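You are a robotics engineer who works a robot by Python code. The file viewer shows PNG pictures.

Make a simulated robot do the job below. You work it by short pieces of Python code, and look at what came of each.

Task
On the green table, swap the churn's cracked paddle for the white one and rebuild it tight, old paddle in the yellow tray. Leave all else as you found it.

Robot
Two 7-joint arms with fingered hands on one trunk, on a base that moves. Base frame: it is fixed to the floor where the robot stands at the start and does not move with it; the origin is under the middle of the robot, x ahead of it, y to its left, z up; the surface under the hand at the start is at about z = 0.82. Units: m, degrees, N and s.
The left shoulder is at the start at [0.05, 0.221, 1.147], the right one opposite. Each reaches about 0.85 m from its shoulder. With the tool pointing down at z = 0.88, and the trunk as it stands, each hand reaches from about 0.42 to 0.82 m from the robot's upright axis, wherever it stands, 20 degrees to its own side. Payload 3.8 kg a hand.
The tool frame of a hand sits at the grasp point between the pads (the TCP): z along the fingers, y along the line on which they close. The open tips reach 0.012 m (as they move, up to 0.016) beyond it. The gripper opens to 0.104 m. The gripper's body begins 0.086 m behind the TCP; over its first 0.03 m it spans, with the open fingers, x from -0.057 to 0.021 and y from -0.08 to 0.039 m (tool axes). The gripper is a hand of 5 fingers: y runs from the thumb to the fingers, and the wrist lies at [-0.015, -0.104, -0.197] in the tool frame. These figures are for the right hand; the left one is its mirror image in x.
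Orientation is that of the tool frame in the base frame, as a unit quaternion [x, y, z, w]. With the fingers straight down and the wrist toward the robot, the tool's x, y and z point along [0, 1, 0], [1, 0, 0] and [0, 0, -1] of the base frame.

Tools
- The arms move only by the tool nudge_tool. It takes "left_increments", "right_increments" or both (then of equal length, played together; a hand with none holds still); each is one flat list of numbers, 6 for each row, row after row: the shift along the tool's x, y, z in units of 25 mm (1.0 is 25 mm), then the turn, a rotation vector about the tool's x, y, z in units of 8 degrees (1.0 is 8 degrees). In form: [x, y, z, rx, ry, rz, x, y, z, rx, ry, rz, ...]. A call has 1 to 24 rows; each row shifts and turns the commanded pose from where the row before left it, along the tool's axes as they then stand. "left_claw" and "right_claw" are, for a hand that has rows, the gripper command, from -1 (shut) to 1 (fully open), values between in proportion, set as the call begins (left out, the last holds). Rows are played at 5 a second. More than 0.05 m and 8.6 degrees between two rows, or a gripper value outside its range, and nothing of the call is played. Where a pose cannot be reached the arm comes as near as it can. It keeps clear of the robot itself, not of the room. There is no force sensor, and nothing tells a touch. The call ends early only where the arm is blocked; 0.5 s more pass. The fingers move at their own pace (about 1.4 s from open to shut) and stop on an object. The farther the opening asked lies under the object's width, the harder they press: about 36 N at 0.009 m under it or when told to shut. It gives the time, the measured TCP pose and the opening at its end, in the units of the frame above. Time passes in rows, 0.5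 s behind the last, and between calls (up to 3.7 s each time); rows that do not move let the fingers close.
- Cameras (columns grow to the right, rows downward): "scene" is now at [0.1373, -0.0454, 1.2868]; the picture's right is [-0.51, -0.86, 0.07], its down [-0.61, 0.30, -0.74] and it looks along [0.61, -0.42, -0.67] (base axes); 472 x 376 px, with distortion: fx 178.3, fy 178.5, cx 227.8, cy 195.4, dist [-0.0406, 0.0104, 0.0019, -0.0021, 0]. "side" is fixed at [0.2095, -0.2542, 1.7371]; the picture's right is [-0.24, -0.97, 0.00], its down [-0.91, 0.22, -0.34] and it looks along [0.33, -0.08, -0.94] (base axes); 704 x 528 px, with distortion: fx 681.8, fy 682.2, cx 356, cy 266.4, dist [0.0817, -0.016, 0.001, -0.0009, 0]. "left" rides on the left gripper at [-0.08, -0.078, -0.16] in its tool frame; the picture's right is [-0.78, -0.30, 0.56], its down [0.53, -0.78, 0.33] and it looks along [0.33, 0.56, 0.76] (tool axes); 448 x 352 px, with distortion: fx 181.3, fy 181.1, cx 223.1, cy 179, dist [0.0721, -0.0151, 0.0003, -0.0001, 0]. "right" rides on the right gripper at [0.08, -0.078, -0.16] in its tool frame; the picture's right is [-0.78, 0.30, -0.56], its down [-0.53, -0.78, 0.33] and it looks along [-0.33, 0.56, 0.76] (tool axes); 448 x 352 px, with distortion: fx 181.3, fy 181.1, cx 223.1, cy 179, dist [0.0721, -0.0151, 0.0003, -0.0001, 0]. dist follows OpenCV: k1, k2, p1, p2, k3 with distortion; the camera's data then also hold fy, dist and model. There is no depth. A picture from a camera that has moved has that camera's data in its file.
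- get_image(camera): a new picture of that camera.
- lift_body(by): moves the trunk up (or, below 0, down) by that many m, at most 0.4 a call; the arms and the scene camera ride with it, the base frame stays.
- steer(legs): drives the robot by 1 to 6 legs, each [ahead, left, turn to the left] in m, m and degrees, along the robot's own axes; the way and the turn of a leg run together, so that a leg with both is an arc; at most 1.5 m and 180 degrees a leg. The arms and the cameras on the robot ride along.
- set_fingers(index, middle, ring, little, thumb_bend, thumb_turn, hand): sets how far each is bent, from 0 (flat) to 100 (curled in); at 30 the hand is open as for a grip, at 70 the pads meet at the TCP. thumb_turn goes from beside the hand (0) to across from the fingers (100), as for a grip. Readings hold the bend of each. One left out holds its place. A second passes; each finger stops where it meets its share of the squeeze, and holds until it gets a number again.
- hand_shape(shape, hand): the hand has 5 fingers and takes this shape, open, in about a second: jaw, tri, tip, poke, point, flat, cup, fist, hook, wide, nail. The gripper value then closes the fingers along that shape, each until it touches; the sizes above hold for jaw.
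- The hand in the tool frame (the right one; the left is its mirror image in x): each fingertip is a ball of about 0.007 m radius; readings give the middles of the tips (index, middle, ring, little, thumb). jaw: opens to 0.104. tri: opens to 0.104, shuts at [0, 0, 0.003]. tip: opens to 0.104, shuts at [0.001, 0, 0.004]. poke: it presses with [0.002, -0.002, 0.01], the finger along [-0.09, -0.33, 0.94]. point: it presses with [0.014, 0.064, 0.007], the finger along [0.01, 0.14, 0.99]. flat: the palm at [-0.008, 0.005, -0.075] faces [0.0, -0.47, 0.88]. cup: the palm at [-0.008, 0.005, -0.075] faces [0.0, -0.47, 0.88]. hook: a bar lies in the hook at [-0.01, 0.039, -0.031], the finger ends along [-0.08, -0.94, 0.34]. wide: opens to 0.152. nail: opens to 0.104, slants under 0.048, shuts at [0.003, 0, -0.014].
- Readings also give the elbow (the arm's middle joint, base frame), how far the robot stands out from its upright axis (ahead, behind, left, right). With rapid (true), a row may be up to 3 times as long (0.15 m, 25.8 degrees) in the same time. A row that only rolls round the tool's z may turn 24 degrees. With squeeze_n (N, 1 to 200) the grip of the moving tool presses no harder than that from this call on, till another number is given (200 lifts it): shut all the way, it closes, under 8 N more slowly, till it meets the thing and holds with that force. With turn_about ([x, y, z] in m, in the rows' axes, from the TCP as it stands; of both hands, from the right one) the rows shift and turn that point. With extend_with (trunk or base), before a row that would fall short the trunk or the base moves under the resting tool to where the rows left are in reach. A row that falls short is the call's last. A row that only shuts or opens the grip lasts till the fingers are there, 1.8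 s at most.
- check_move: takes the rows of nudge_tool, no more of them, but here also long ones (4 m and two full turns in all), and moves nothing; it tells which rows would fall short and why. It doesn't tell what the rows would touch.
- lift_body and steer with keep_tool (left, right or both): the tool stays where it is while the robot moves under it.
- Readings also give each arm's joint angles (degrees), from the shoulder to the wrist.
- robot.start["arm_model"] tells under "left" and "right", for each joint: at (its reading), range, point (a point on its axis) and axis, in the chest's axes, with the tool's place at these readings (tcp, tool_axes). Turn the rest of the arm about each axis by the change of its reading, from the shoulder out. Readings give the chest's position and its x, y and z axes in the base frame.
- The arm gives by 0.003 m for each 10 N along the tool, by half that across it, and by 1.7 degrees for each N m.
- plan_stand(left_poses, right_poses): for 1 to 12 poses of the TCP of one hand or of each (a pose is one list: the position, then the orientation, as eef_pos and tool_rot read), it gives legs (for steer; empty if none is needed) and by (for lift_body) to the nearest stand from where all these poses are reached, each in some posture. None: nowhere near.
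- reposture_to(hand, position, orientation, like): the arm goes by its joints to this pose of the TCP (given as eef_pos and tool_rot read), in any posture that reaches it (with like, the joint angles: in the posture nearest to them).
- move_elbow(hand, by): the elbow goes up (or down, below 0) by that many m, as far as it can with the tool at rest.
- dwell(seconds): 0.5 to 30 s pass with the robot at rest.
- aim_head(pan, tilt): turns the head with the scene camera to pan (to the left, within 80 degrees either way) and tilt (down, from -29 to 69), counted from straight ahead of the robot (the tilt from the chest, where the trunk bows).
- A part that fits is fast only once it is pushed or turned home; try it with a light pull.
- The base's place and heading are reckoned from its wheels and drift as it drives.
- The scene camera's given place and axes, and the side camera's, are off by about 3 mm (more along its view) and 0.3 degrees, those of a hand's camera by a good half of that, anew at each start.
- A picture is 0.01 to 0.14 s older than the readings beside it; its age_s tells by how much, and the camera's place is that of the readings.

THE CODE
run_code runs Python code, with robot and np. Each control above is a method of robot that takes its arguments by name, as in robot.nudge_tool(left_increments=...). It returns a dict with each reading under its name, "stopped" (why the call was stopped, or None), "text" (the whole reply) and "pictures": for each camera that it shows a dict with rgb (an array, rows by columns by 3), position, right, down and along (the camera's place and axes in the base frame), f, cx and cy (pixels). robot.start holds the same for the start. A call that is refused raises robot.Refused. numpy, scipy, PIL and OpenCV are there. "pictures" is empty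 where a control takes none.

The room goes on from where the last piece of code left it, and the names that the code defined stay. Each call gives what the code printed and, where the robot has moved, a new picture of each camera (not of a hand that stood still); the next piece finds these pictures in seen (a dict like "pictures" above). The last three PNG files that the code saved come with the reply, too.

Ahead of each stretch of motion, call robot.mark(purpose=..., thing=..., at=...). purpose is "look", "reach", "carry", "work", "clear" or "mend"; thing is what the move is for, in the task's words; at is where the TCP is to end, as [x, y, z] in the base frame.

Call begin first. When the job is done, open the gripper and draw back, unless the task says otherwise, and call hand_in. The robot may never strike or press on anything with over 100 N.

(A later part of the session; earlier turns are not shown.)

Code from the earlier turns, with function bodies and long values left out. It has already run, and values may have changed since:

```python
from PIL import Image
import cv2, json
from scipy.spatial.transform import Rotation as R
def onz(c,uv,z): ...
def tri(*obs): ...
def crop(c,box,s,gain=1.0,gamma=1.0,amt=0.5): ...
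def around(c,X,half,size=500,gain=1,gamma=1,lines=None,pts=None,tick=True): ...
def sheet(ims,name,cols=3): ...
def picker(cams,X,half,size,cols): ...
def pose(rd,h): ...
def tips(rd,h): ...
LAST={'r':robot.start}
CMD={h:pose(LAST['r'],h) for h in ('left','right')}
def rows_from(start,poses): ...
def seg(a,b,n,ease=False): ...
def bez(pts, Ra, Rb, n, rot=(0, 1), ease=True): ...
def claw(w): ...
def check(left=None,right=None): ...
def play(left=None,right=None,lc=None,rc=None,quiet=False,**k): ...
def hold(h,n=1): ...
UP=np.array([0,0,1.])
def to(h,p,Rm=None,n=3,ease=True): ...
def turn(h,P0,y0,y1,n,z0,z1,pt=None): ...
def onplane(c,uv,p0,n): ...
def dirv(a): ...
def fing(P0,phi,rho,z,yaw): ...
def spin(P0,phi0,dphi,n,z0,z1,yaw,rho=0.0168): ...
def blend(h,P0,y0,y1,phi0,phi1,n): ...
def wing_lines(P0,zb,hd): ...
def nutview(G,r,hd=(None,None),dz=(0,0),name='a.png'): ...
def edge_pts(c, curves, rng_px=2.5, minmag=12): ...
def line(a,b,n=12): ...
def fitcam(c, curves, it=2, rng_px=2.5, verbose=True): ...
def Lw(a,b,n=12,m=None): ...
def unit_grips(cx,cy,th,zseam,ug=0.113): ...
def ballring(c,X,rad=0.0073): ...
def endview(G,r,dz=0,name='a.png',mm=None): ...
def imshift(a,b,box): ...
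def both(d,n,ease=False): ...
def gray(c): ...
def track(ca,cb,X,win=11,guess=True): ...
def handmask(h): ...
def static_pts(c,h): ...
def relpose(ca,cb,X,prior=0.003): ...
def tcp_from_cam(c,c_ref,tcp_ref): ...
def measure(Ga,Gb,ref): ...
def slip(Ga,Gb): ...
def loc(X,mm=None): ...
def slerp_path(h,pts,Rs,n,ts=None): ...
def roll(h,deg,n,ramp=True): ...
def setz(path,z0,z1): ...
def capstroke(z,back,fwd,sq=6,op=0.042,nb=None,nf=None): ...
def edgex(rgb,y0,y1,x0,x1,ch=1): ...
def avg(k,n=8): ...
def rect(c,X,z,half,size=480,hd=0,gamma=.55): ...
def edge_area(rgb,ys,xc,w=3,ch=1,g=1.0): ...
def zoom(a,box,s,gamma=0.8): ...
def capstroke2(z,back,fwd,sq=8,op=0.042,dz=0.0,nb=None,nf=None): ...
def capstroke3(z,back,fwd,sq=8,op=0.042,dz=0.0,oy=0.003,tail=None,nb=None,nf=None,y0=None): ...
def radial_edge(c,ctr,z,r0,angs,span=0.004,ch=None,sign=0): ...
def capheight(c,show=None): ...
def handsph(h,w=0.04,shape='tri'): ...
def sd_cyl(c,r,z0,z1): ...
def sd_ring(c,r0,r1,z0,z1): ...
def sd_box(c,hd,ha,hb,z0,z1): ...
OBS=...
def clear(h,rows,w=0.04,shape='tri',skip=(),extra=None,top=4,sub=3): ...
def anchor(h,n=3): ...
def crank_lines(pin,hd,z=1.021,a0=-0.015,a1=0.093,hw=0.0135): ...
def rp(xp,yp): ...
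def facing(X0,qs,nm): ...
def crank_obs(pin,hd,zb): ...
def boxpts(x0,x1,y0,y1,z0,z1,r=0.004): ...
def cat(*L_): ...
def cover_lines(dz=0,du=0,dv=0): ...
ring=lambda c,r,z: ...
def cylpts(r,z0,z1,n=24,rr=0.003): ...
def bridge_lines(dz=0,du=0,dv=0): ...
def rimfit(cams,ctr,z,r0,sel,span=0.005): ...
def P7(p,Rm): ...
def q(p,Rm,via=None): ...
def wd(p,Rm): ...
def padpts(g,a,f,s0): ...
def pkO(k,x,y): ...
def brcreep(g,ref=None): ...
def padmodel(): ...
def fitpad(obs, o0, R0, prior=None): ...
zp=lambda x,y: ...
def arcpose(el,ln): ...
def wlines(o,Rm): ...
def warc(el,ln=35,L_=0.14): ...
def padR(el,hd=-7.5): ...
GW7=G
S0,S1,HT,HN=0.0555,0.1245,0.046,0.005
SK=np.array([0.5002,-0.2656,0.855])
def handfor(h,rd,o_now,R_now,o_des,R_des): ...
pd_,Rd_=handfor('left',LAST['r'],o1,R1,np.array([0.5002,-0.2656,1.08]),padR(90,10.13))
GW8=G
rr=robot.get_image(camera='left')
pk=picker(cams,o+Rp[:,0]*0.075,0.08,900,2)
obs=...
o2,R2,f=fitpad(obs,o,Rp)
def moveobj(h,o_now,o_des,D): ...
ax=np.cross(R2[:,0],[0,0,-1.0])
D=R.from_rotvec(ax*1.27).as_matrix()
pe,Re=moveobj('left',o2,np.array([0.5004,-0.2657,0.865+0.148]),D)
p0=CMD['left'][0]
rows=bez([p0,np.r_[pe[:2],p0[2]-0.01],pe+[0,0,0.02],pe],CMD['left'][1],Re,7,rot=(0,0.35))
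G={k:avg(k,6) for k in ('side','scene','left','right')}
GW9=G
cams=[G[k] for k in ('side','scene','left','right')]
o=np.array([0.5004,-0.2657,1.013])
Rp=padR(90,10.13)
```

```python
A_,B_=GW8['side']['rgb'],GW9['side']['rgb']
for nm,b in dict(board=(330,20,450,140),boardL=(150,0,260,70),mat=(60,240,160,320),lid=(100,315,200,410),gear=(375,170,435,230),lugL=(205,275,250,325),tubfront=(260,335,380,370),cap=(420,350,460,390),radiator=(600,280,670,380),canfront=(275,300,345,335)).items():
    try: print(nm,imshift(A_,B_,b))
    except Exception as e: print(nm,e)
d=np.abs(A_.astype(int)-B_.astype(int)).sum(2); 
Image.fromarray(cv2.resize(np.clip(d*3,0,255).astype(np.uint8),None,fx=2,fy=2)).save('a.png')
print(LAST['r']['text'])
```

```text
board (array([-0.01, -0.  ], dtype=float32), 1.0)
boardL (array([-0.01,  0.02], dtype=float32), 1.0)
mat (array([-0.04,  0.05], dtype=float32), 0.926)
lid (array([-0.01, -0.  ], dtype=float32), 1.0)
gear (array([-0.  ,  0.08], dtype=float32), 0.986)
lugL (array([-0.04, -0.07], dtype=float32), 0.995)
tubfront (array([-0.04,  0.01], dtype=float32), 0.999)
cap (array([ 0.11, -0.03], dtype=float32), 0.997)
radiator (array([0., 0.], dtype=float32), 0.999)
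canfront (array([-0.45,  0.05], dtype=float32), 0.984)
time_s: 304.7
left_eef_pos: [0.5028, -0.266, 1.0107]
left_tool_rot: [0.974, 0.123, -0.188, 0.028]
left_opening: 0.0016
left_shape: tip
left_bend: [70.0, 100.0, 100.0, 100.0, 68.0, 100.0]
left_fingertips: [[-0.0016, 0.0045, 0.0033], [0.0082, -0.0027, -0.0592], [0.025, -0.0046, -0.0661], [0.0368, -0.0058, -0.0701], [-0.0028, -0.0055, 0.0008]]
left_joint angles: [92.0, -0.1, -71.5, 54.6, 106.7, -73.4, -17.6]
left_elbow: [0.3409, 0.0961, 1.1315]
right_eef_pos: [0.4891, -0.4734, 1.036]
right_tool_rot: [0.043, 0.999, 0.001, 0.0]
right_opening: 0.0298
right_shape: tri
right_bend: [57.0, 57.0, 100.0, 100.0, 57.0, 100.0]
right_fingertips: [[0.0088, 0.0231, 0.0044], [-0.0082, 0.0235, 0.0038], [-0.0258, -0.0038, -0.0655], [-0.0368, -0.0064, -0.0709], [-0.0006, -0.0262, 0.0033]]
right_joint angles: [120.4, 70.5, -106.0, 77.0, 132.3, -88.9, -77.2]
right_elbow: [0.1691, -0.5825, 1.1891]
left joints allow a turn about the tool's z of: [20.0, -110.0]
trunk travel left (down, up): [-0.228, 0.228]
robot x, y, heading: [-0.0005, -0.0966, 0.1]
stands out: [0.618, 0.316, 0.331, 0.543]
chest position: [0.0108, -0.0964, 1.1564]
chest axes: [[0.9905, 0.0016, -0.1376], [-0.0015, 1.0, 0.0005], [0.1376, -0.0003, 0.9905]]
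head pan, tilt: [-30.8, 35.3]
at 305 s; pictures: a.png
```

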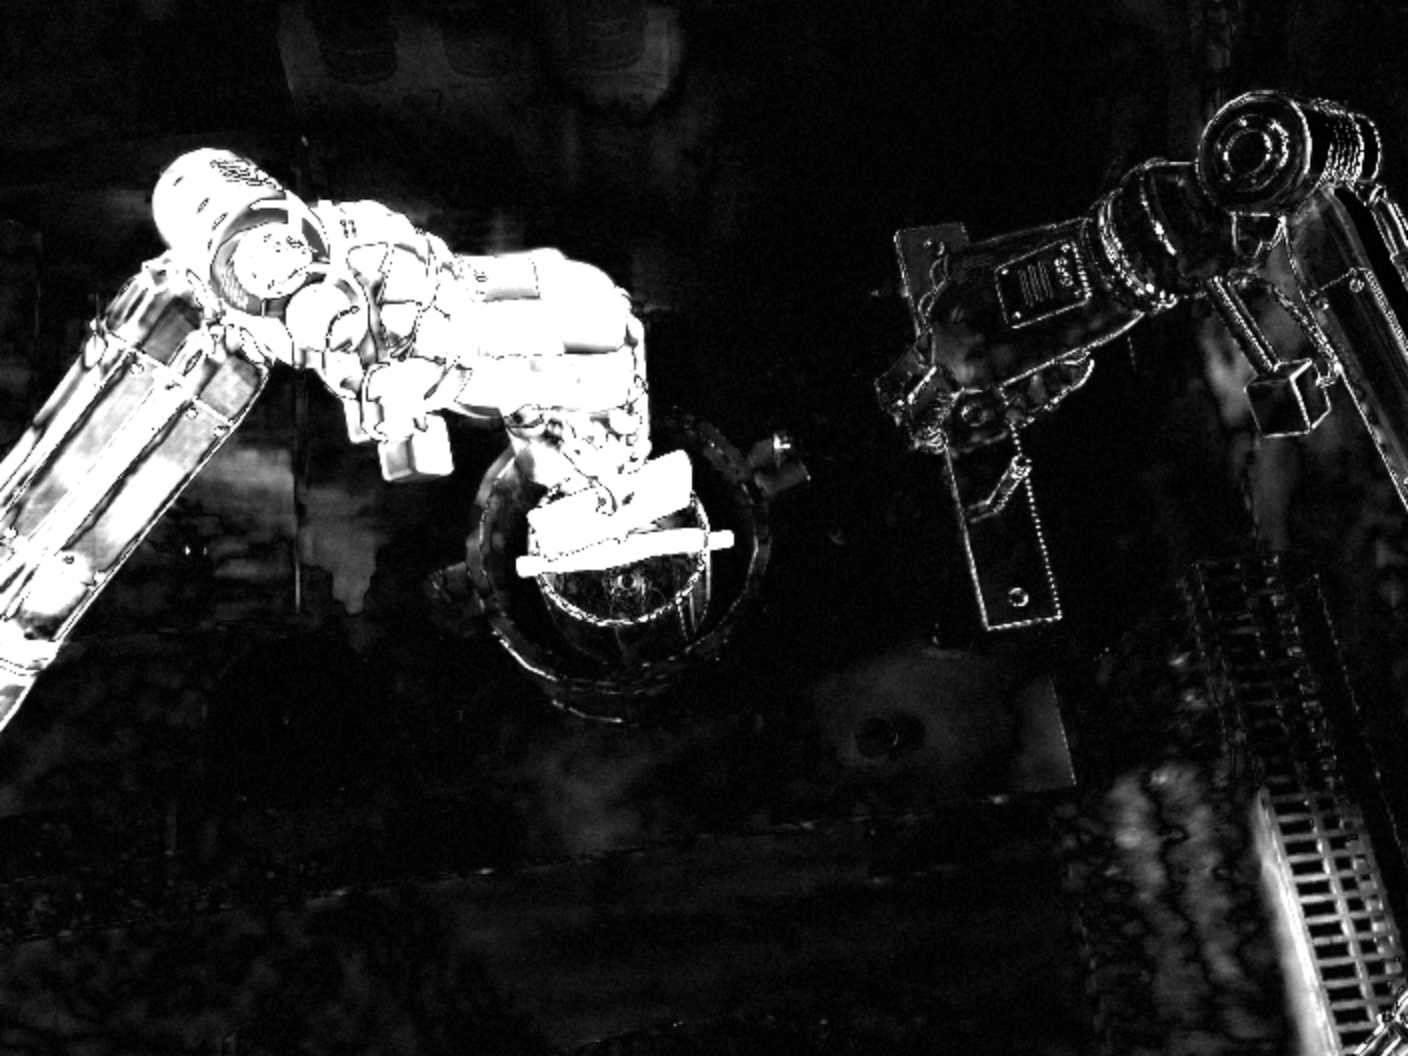

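```python
c_=rr['pictures']['left']
X=pose(LAST['r'],'left')[0]
bx=(200,180,280,290)
sheet([crop(GW7['left'],bx,7),crop(GW8['left'],bx,7),crop(c_,bx,7)],'a.png',3)
print(GW8['left']['position'],c_['position'])
G={k:avg(k,10) for k in ('side','scene','left','right')}; GW10=G
cams=[G[k] for k in ('side','scene','left','right')]
XC=np.array([0.49,-0.275,0.955])
sheet([around(c,XC,0.085,950,gamma=.9) for c in cams],'b.png',2)
```

```text
[ 0.45814764 -0.19359294  1.25351639] [ 0.4592 -0.1932  1.2537]
at 305 s; pictures: a.png, b.png
```

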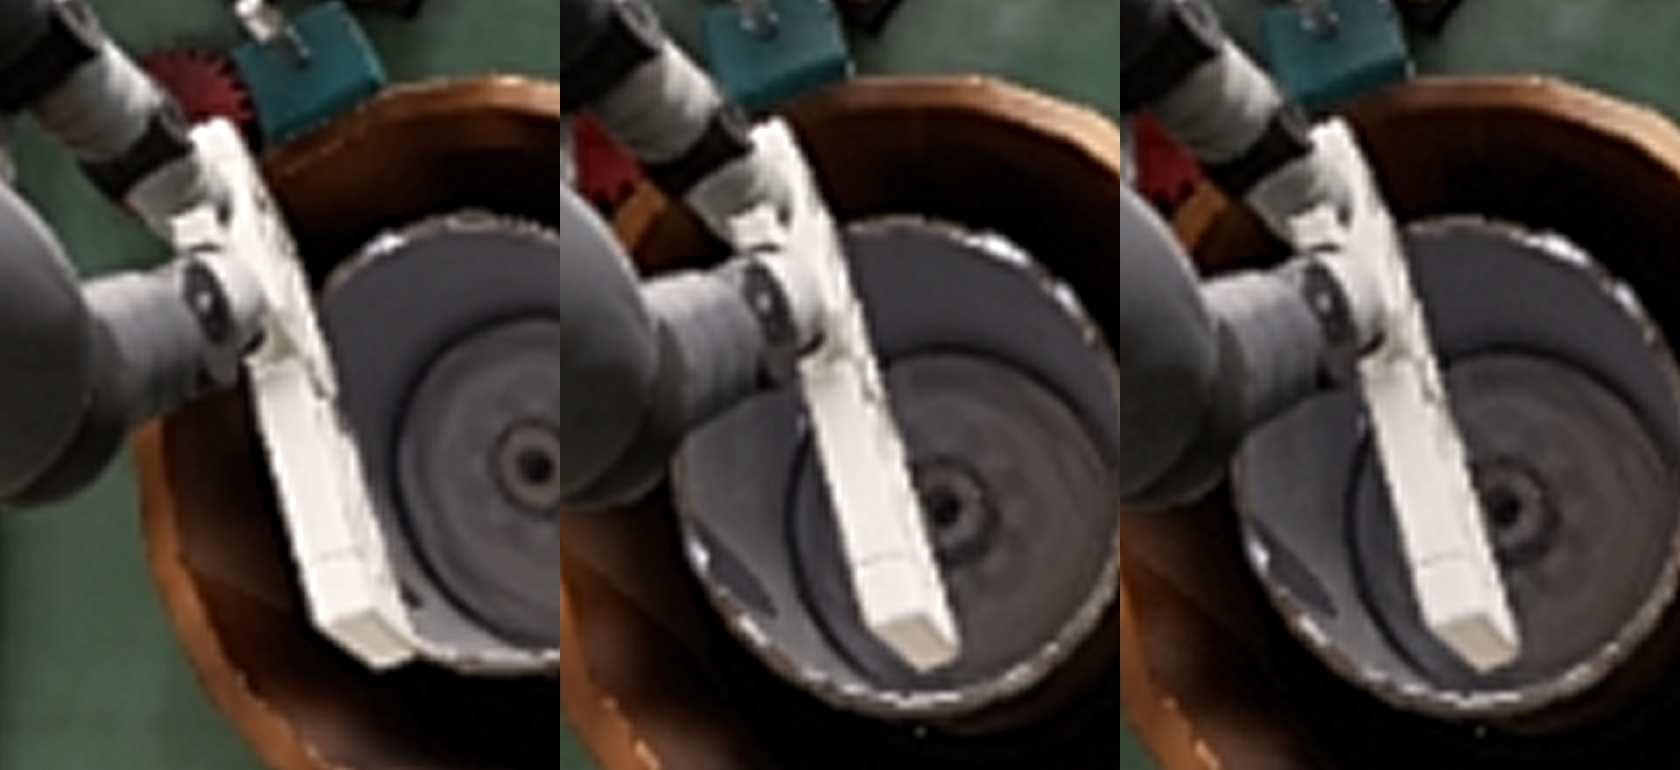

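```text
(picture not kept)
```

```python
pk=picker(cams,XC,0.085,950,2)
obs=[(*pk(72,537),(S1,HT,HN)),(*pk(80,591),(S1,HT,-HN)),(*pk(353,510),(S0,HT,HN)),(*pk(360,563),(S0,HT,-HN)),(*pk(786,465),(0,0,0)),(*pk(686,434),(S0,-HT,HN)),
 (*pk(1750,305),(0,0,0)),(*pk(1335,380),(S0,HT,HN)),(*pk(1065,618),(S1,HT,-HN)),(*pk(1038,572),(S1,HT,HN)),
 (*pk(555,1474),(S0,HT,HN)),(*pk(622,1474),(S0,HT,-HN)),(*pk(556,1047),(0,0,0)),(*pk(430,1280),(S0,-HT,HN)),(*pk(478,1280),(S0,-HT,-HN)),
 (*pk(1385,1412),(0,0,0))]
s_=np.array([0,0.87,-0.5]); s_/=np.linalg.norm(s_); t_=np.array([0,0.5,0.87]); t_/=np.linalg.norm(t_)
o3,R3,f=fitpad(obs,np.array([0.49,-0.33,0.99]),np.c_[s_,t_,np.cross(s_,t_)]); print(o3,'\n',R3.round(3),'\ntip',o3+R3[:,0]*0.148); print(f.reshape(-1,2).round(1).tolist())
for nm,m_ in dict(topL=(S0,HT,0),botL=(S1,HT,0),topR=(S0,-HT,0),botR=(S1,-HT,0),tip=(0.148,0,0),top=(0,0,0)).items():
    Q=o3+R3@np.array(m_); print(nm,Q.round(4),'r',np.hypot(Q[0]-0.5002,Q[1]+0.265).round(4))
CN=np.array([0.5002,-0.265,0])
sheet([around(c,XC,0.085,950,gamma=.9,lines=wlines(o3,R3)+[(ring(CN,0.0546,0.9435),(255,255,0)),(ring(CN,0.051,0.9435),(255,255,0))]) for c in cams],'b.png',2)
```

```text
[ 0.46546338 -0.32423199  0.99791083] 
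 [[ 0.306 -0.242  0.921]
 [ 0.73   0.681 -0.064]
 [-0.611  0.691  0.385]] 
tip [ 0.51079351 -0.21620349  0.90747288]
[[0.1, -0.3], [0.2, -0.1], [0.4, -1.2], [0.8, -0.4], [-0.8, -0.2], [0.4, -0.8], [0.1, -0.2], [0.3, 0.2], [-0.7, 0.8], [0.0, 0.5], [0.6, -0.3], [0.7, 0.4], [0.3, 0.4], [0.5, 0.1], [0.3, 0.7], [0.2, -0.3]]
topL [ 0.4713 -0.2524  0.9958] r 0.0315
botL [ 0.4924 -0.2021  0.9536] r 0.0634
topR [ 0.4936 -0.315   0.9322] r 0.0505
botR [ 0.5147 -0.2647  0.89  ] r 0.0146
tip [ 0.5108 -0.2162  0.9075] r 0.0499
top [ 0.4655 -0.3242  0.9979] r 0.0687
at 305 s; pictures: b.png
```

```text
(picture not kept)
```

```python
def sd_obox(o,Rm,lo,hi):
    lo=np.array(lo);hi=np.array(hi)
    def f(Q):
        q=np.abs((Q-o)@Rm-(lo+hi)/2)-(hi-lo)/2
        return np.minimum(q.max(1),0)+np.linalg.norm(np.maximum(q,0),axis=1)
    return f
OBS['wframe']=sd_obox(o3,R3,(S0,-HT,-HN),(S1,HT,HN)); OBS['wshaft']=sd_obox(o3,R3,(0,-.005,-.005),(0.148,.005,.005))
OBS['bridgeH']=sd_box((0.49,-0.475),-5,0.125,0.022,1.02,1.04); OBS['pinH']=sd_cyl((0.437,-0.47),0.008,1.03,1.10); OBS['rhand']=sd_box((0.48,-0.49),-5,0.05,0.055,1.03,1.2)
def padgrip(o,Rp,phi,s0=0.0605,t0=0.013):
    z=np.cos(np.radians(phi))*Rp[:,0]-np.sin(np.radians(phi))*Rp[:,1]; y=Rp[:,2]; Rm=np.c_[np.cross(y,z),y,z]
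    return (o+Rp@np.array([s0,t0,0])-Rm@np.array([-0.001,0,0.0035]),Rm)
for phi in (20,28,35):
    g=padgrip(o3,R3,phi); print('phi',phi,g[0].round(4))
    clear('left',[g,g],0.035,'tip',top=6)
    print(robot.check_move(left_increments=rows_from(CMD['left'],[(CMD['left'][0]+[0,0,0.03],CMD['left'][1]),(g[0]-g[1][:,2]*0.05,g[1]),g]))['text'][:300])
    for hd in (-19.87,10.13,40.13):
        e=padgrip(np.array([0.5002,-0.265,0.9865]),padR(90,hd),phi); print('   hd',hd,end=' ')
        clear('left',[e,e],0.022,'tip',top=4,skip=('wframe','wshaft'))
```

```text
phi 20 [ 0.4794 -0.2719  0.9732]
left clear: [('bridgeH', 4, 'camera', 0.0), ('wframe', 11, 'thumb', 0.0), ('can', 12, 'thumb', 0.0), ('wshaft', 13, 'finger', 0.0), ('tub', 25, 'thumb', 0.0), ('rhand', 59, 'camera', 0.0)]
left hand would fall short: row 2 (row 2: joint 2 at its end (1 is at the shoulder); short by 0.003 m and 5.0 degrees; another posture of the arm reaches the last pose; with extend_with the robot looks for a place from which the rows are in reach)
left fingertips at the last pose, as now bent (base 
   hd -19.87 left clear: [('tub', -4, 'curled', 0.0), ('can', 3, 'curled', 0.0), ('studL', 6, 'palm', 0.0), ('lugL', 24, 'curled', 0.0)]
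   hd 10.13 left clear: [('tub', -4, 'curled', 0.0), ('studL', 2, 'palm', 0.0), ('can', 3, 'curled', 0.0), ('lugL', 6, 'curled', 0.0)]
   hd 40.13 left clear: [('tub', -4, 'curled', 0.0), ('can', 3, 'curled', 0.0), ('lugL', 5, 'curled', 0.0), ('studL', 15, 'palm', 0.0)]
phi 28 [ 0.4794 -0.2714  0.9733]
left clear: [('wframe', 11, 'thumb', 0.0), ('can', 12, 'thumb', 0.0), ('wshaft', 13, 'finger', 0.0), ('bridgeH', 25, 'camera', 0.0), ('tub', 26, 'thumb', 0.0), ('rhand', 70, 'camera', 0.0)]
every row is in reach
left fingertips at the last pose, as now bent (base frame): [[0.485, -0.271, 0.971], [0.454, -0.28, 1.026], [0.449, -0.268, 1.037], [0.445, -0.257, 1.044], [0.476, -0.272, 0.97]]
   hd -19.87 left clear: [('tub', -8, 'curled', 0.0), ('studL', -4, 'palm', 0.0), ('can', -1, 'curled', 0.0), ('lugL', 21, 'thumb', 0.0)]
   hd 10.13 left clear: [('studL', -14, 'palm', 0.0), ('tub', -8, 'curled', 0.0), ('lugL', -2, 'curled', 0.0), ('can', -1, 'curled', 0.0)]
   hd 40.13 left clear: [('tub', -8, 'curled', 0.0), ('lugL', -1, 'curled', 0.0), ('can', 0, 'curled', 0.0), ('studL', 12, 'palm', 0.0)]
phi 35 [ 0.4795 -0.271   0.9733]
left clear: [('wframe', 11, 'curled', 0.0), ('can', 12, 'thumb', 0.0), ('wshaft', 13, 'finger', 0.0), ('tub', 26, 'thumb', 0.0), ('bridgeH', 47, 'camera', 0.0), ('studL', 68, 'curled', 0.0)]
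every row is in reach
left fingertips at the last pose, as now bent (base frame): [[0.485, -0.271, 0.971], [0.454, -0.273, 1.028], [0.45, -0.259, 1.037], [0.446, -0.248, 1.042], [0.476, -0.272, 0.97]]
   hd -19.87 left clear: [('tub', -14, 'curled', 0.0), ('studL', -7, 'palm', 0.0), ('can', -4, 'curled', 0.0), ('lugL', 13, 'thumb', 0.0)]
   hd 10.13 left clear: [('studL', -23, 'palm', 0.0), ('tub', -15, 'curled', 0.0), ('lugL', -8, 'curled', 0.0), ('can', -3, 'curled', 0.0)]
   hd 40.13 left clear: [('tub', -15, 'curled', 0.0), ('lugL', -3, 'curled', 0.0), ('can', -3, 'curled', 0.0), ('studL', 13, 'palm', 0.0)]
at 305 s; pictures: scene, side
```

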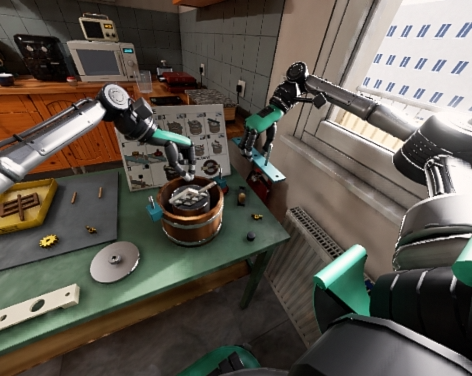

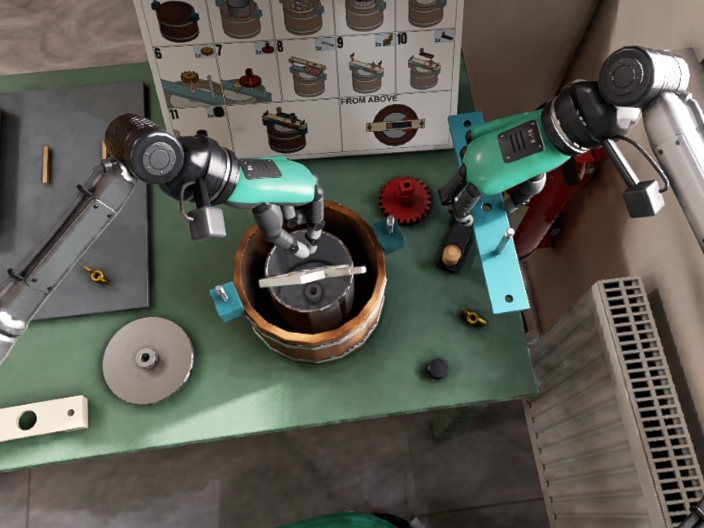

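```python
xs=np.linspace(0,0.12,25); print([(round(x,3),round(float(OBS['tub'](np.array([[0.5,-0.265+x,0.946]]))[0]),3)) for x in xs[12:]])
P_,r_,nm=handsph('left',0.0,'tip'); p,Rm=pose(LAST['r'],'left'); Q=p+P_@Rm.T
ims=[]
for k in ('side','scene','right'):
    c=G[k]; Ls=[]
    for q,r0,n_ in zip(Q,r_,nm):
        if n_ in('curled','finger','thumb'):
            v=q-c['position']; v/=np.linalg.norm(v); e1=np.cross(v,UP); e1/=np.linalg.norm(e1); e2=np.cross(v,e1)
            a=np.linspace(0,2*np.pi,20); 
            if n_=='curled': Ls.append(q+r0*(np.outer(np.cos(a),e1)+np.outer(np.sin(a),e2)))
    ims.append(around(c,p+[0.02,0,0.04],0.07,620,gamma=.7,lines=Ls))
ims+=[around(G[k],p+[0.02,0,0.04],0.07,620,gamma=.6) for k in ('side','scene','right')]
sheet(ims,'a.png',3)
```

```text
[(np.float64(0.06), 0.02), (np.float64(0.065), 0.015), (np.float64(0.07), 0.01), (np.float64(0.075), 0.005), (np.float64(0.08), -0.0), (np.float64(0.085), -0.002), (np.float64(0.09), -0.002), (np.float64(0.095), 0.002), (np.float64(0.1), 0.007), (np.float64(0.105), 0.012), (np.float64(0.11), 0.017), (np.float64(0.115), 0.022), (np.float64(0.12), 0.027)]
at 305 s; pictures: a.png
```

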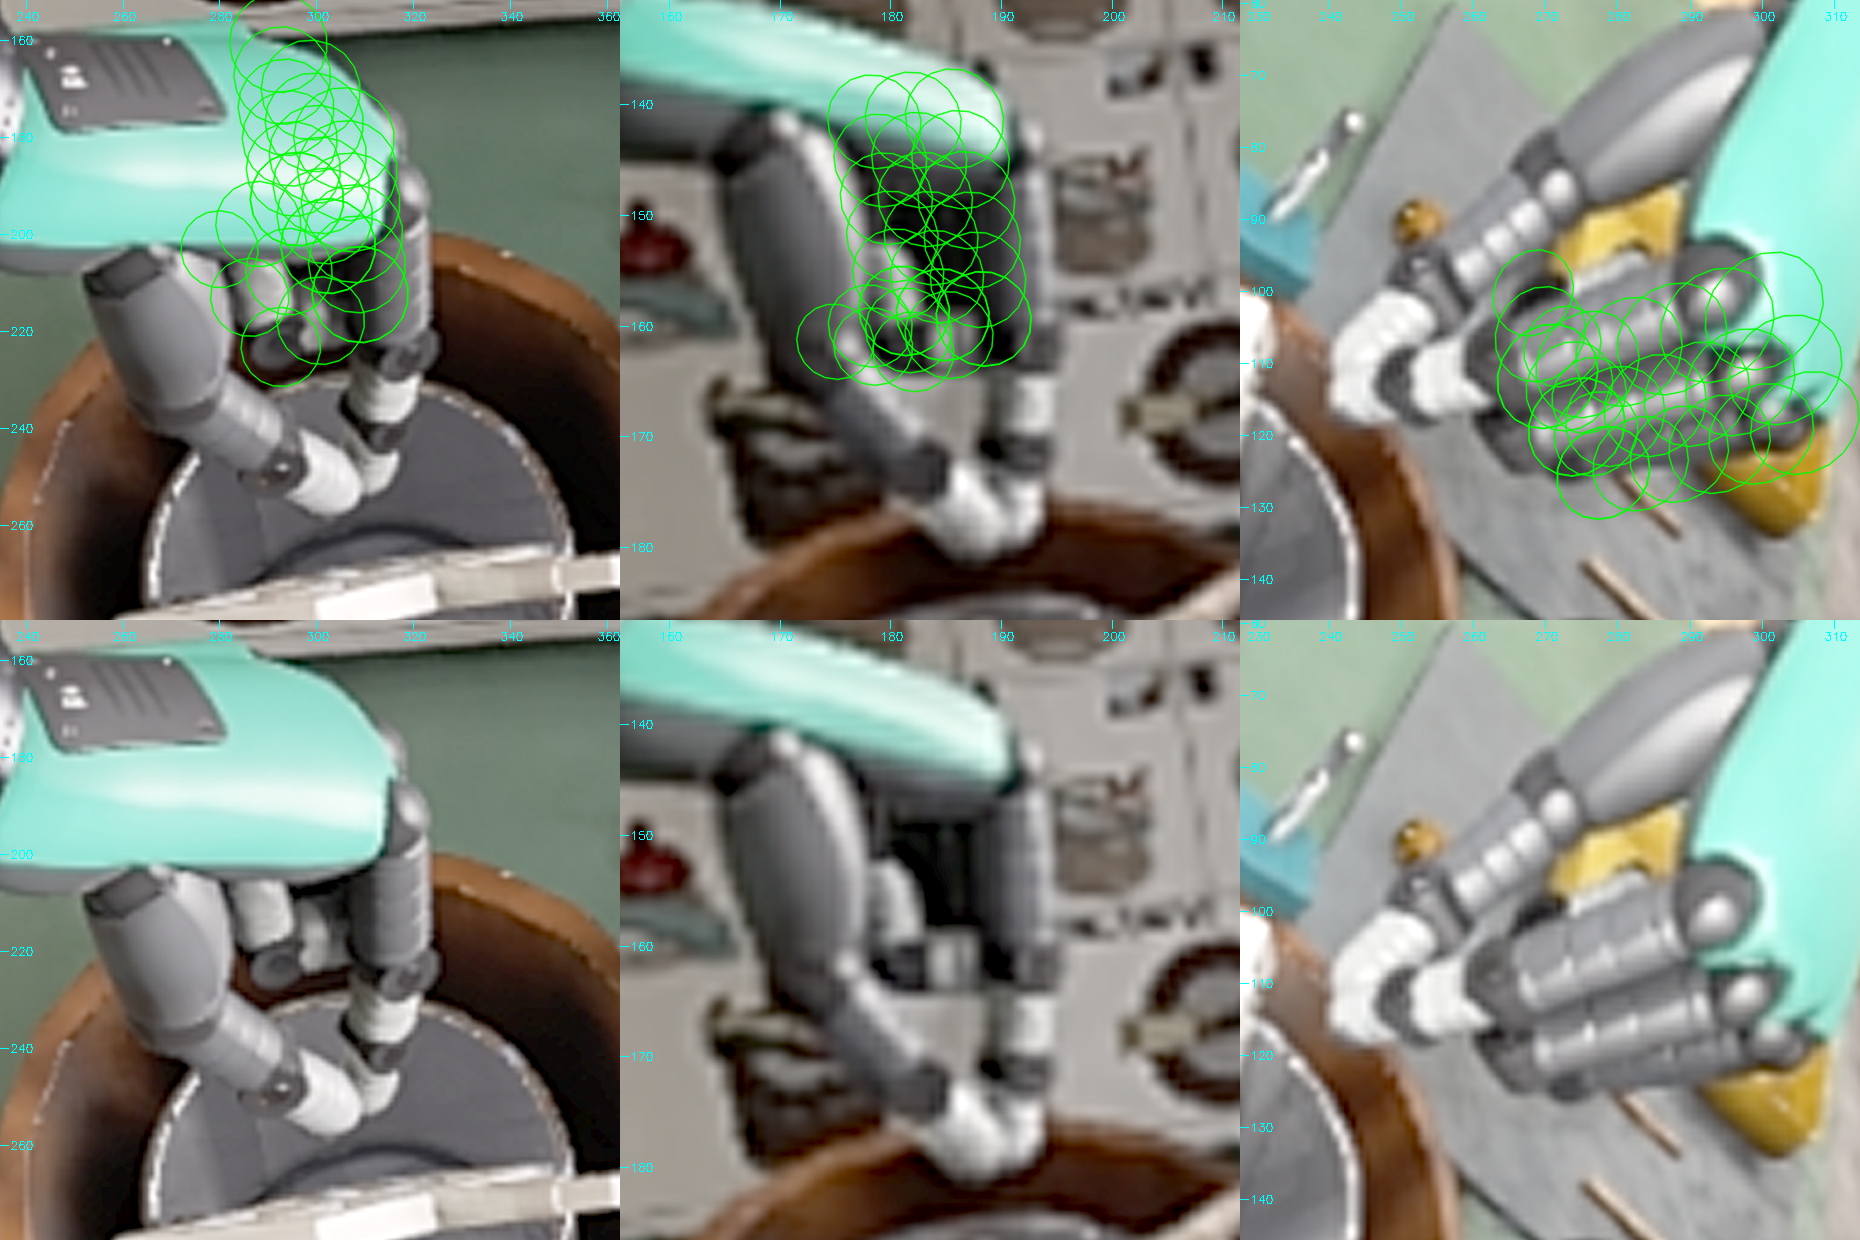

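```python
PHI=27
g=padgrip(o3,R3,PHI,0.0605,0.0135)
p0,R0=CMD['left']; pre=g[0]-g[1][:,2]*0.05
rows=bez([p0,p0+[0.012,0,0.05],pre+[0.01,0.0,0.05],pre],R0,g[1],12,rot=(0.08,0.9))+seg((pre,g[1]),g,4,ease=True)
check(rows)
clear('left',[CMD['left']]+rows[:2],0.012,'tip',top=4)
clear('left',rows[1:],0.036,'tip',top=6)
print([np.round(x[0],3).tolist() for x in rows])
```

```text
{'left_increments': (16, np.float64(14.8), np.float64(9.3))}
every row is in reach
left fingertips at the last pose, as now bent (base frame): [[0.485, -0.27, 0.971], [0.453, -0.281, 1.026], [0.449, -0.268, 1.038], [0.444, -0.258, 1.044], [0.476, -0.272, 0.97]]
left clear: [('wframe', 17, 'thumb', 0.0), ('wshaft', 30, 'finger', 0.0), ('can', 65, 'finger', 0.0), ('studL', 72, 'thumb', 0.0)]
left clear: [('wframe', 11, 'thumb', 14.0), ('can', 12, 'thumb', 14.0), ('wshaft', 13, 'finger', 14.0), ('bridgeH', 23, 'camera', 14.0), ('tub', 25, 'thumb', 14.0), ('rhand', 69, 'camera', 14.0)]
[[0.504, -0.268, 1.016], [0.505, -0.268, 1.025], [0.504, -0.27, 1.034], [0.501, -0.272, 1.042], [0.496, -0.275, 1.048], [0.49, -0.278, 1.05], [0.483, -0.281, 1.05], [0.476, -0.284, 1.046], [0.47, -0.286, 1.04], [0.465, -0.287, 1.032], [0.462, -0.288, 1.024], [0.46, -0.288, 1.017], [0.464, -0.285, 1.008], [0.47, -0.28, 0.995], [0.475, -0.275, 0.982], [0.479, -0.271, 0.974]]
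at 305 s; pictures: scene, side
```

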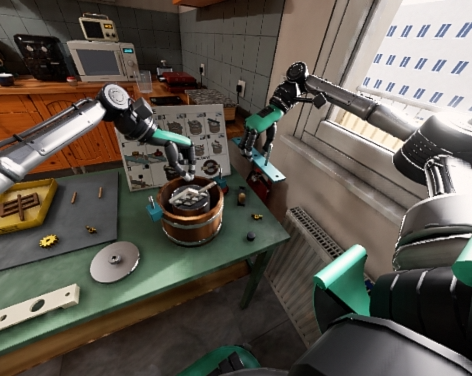

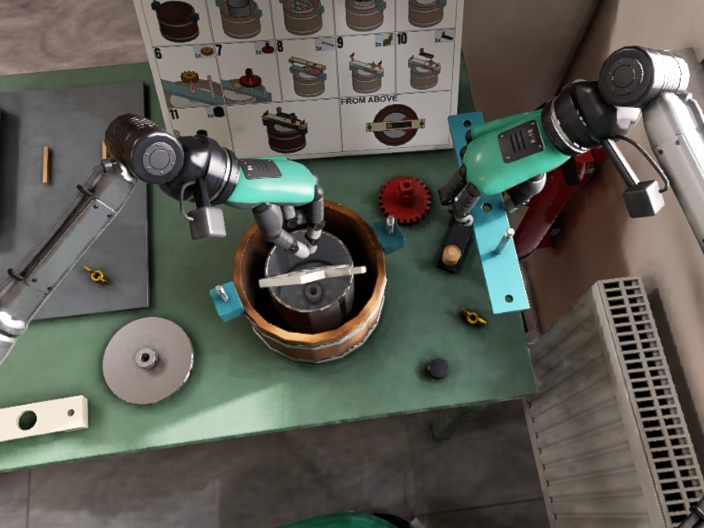

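```python
anchor('left',2)
p0,R0=CMD['left']; pre=g[0]-g[1][:,2]*0.03
rows=bez([p0,p0+[0.012,0,0.055],g[0]-g[1][:,2]*0.10+[0.01,0,0],pre],R0,g[1],15,rot=(0.06,0.92))
check(rows); clear('left',[CMD['left']]+rows,0.036,'tip',top=6)
robot.mark(purpose='mend',thing='white paddle',at=g[0].round(4).tolist())
r=play(rows,lc=claw(0.036))
G={k:avg(k,6) for k in ('side','scene','left','right')}; GW11=G
cams=[G[k] for k in ('side','scene','left','right')]
T=tips(r,'left'); tg=o3+R3@np.array([0.0605,0.0135,0])
sheet([around(c,tg,0.075,900,gamma=.9,lines=wlines(o3,R3),pts=[T[0],T[4],tg]) for c in cams],'b.png',2)
print(((T[[0,4]]-o3)@R3).round(4))
```

```text
left anchored by [0.1 2.  1.6] [ 0.28 -0.12 -0.02]
{'left_increments': (15, np.float64(8.8), np.float64(7.1))}
every row is in reach
left fingertips at the last pose, as now bent (base frame): [[0.473, -0.283, 0.996], [0.442, -0.293, 1.051], [0.437, -0.28, 1.062], [0.433, -0.27, 1.069], [0.464, -0.284, 0.995]]
left clear: [('wframe', 16, 'thumb', 0.0), ('wshaft', 21, 'finger', 15.0), ('bridgeH', 36, 'camera', 15.0), ('can', 37, 'thumb', 15.0), ('tub', 39, 'thumb', 15.0), ('studL', 66, 'thumb', 0.0)]
t 308.7 stopped None
  left cmd [ 0.4678 -0.2814  0.9994] err mm [ 0.1 -0.8 -1.3] deg [-0.1 -0.  -0. ] open 0.0386 q [102, -19, -95, 80, 35, -108, 85] tips [0.0003, 0.0247, 0.0038] [0.0, -0.0264, 0.0019]
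[[ 0.0348  0.0267  0.0243]
 [ 0.033   0.0273 -0.0268]]
at 309 s; pictures: scene, left, side, b.png
```

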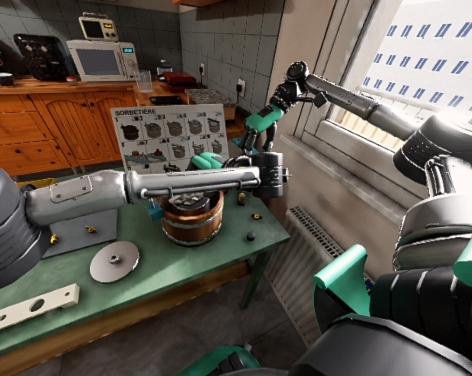

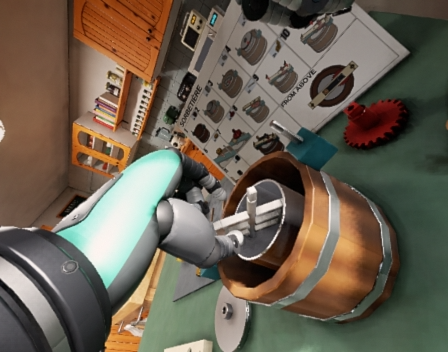

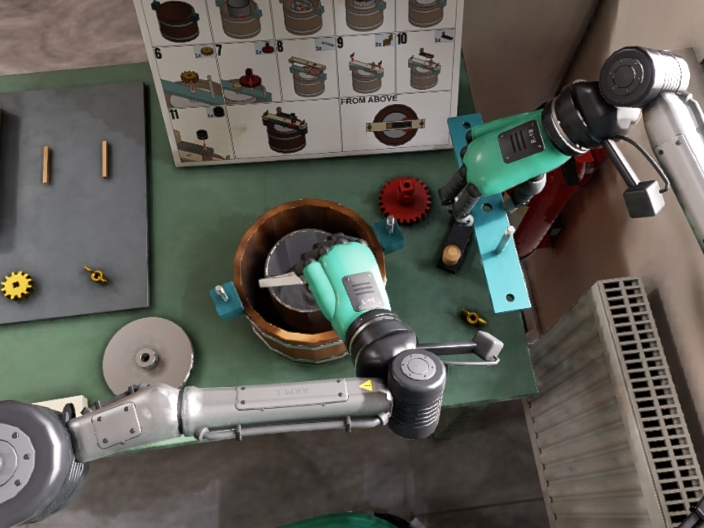

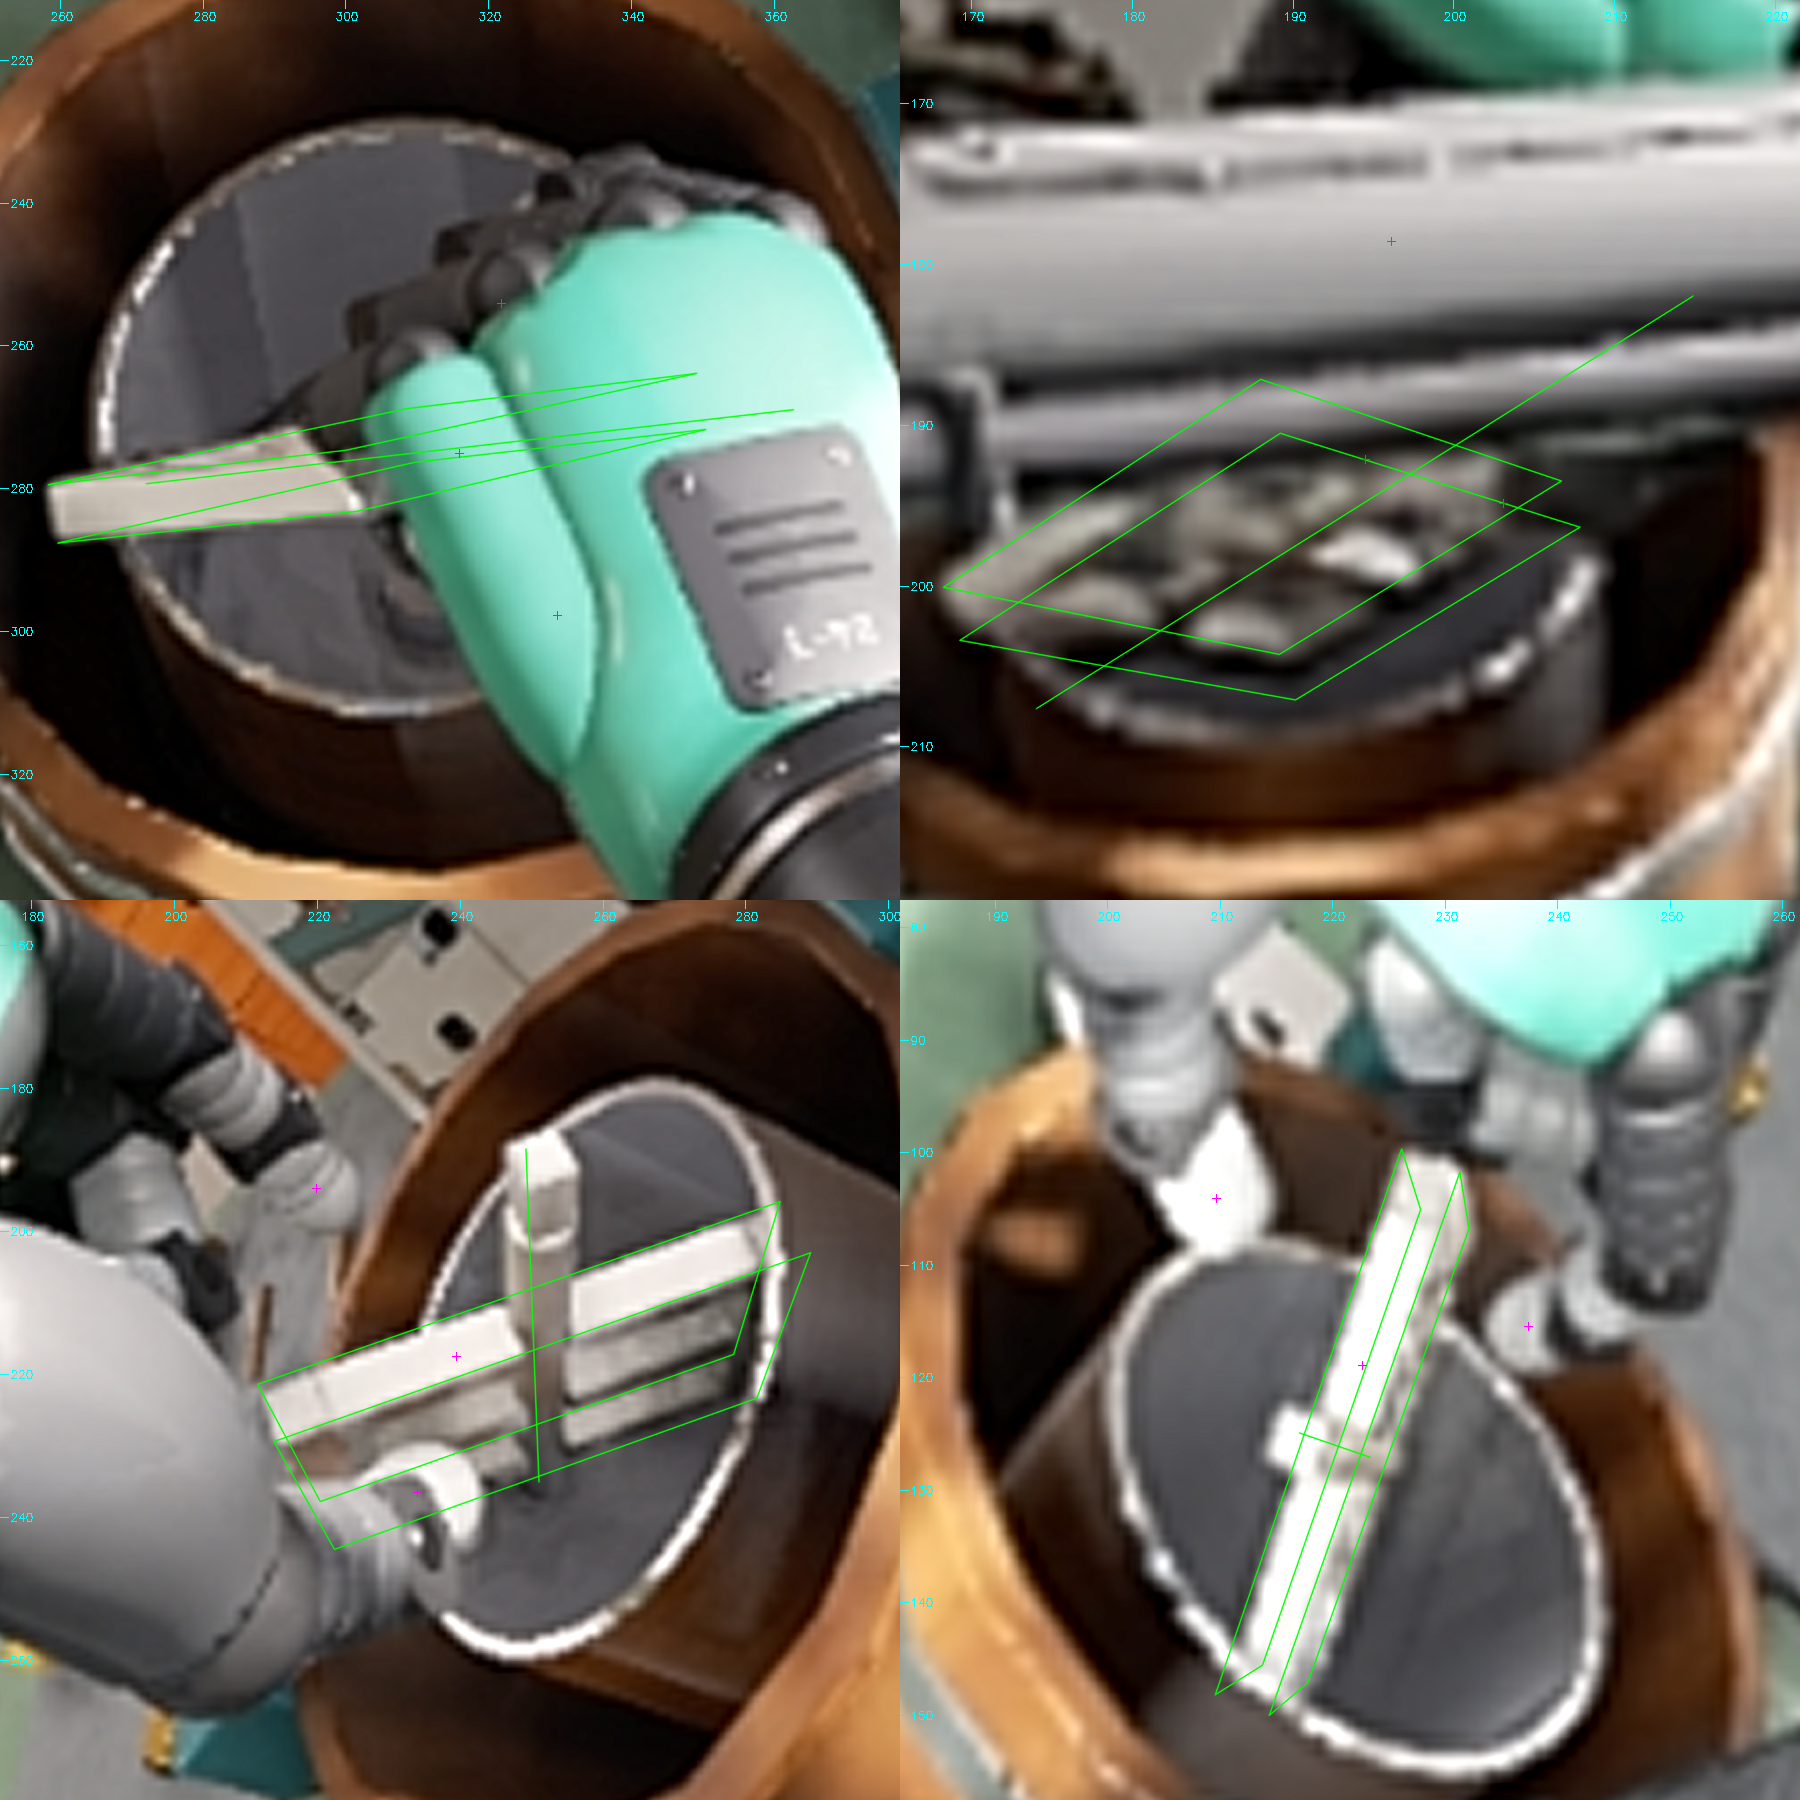

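```python
robot.mark(purpose='mend',thing='white paddle',at=g[0].round(4).tolist())
r=play(to('left',g[0],None,4))
G={k:avg(k,4) for k in ('left','right')}
T=tips(r,'left'); print(((T[[0,4]]-o3)@R3).round(4))
ims=[around(G[k],tg,0.05,800,gamma=.9,lines=wlines(o3,R3),pts=[T[0],T[4],tg]) for k in G]
r=play(hold('left'),lc=-1,squeeze_n=10)
r=play(hold('left'))
G={k:avg(k,4) for k in ('side','scene','left','right')}; GW12=G
T=tips(r,'left'); print(((T[[0,4]]-o3)@R3).round(4))
ims+=[around(G[k],tg,0.05,800,gamma=.9,lines=wlines(o3,R3),pts=[T[0],T[4],tg]) for k in ('left','right')]
sheet(ims,'b.png',2)
```

```text
t 310.0 stopped None
  left cmd [ 0.4793 -0.2711  0.9736] err mm [-0.6 -0.2 -1.5] deg [-0.1 -0.  -0. ] open 0.0386 q [96, -17, -96, 80, 30, -107, 84] tips [0.0003, 0.0247, 0.0038] [0.0, -0.0264, 0.0019]
[[ 0.062   0.0135  0.0236]
 [ 0.0602  0.0141 -0.0275]]
t 312.3 stopped None
  left cmd [ 0.4793 -0.2711  0.9736] err mm [ 0.8  1.9 -0.2] deg [-0.1 -0.2 -0. ] open 0.0055 q [96, -17, -96, 80, 30, -107, 84] tips [-0.0019, 0.0095, 0.0031] [-0.0002, -0.0108, 0.0026]
t 312.7 stopped None
  left cmd [ 0.4793 -0.2711  0.9736] err mm [ 0.7  1.8 -0.2] deg [-0.1 -0.2 -0. ] open 0.0055 q [96, -17, -96, 80, 30, -107, 84] tips [-0.0019, 0.0095, 0.0031] [-0.0002, -0.0108, 0.0026]
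[[ 0.0614  0.0138  0.01  ]
 [ 0.0618  0.0155 -0.0104]]
at 313 s; pictures: scene, left, side, b.png
```

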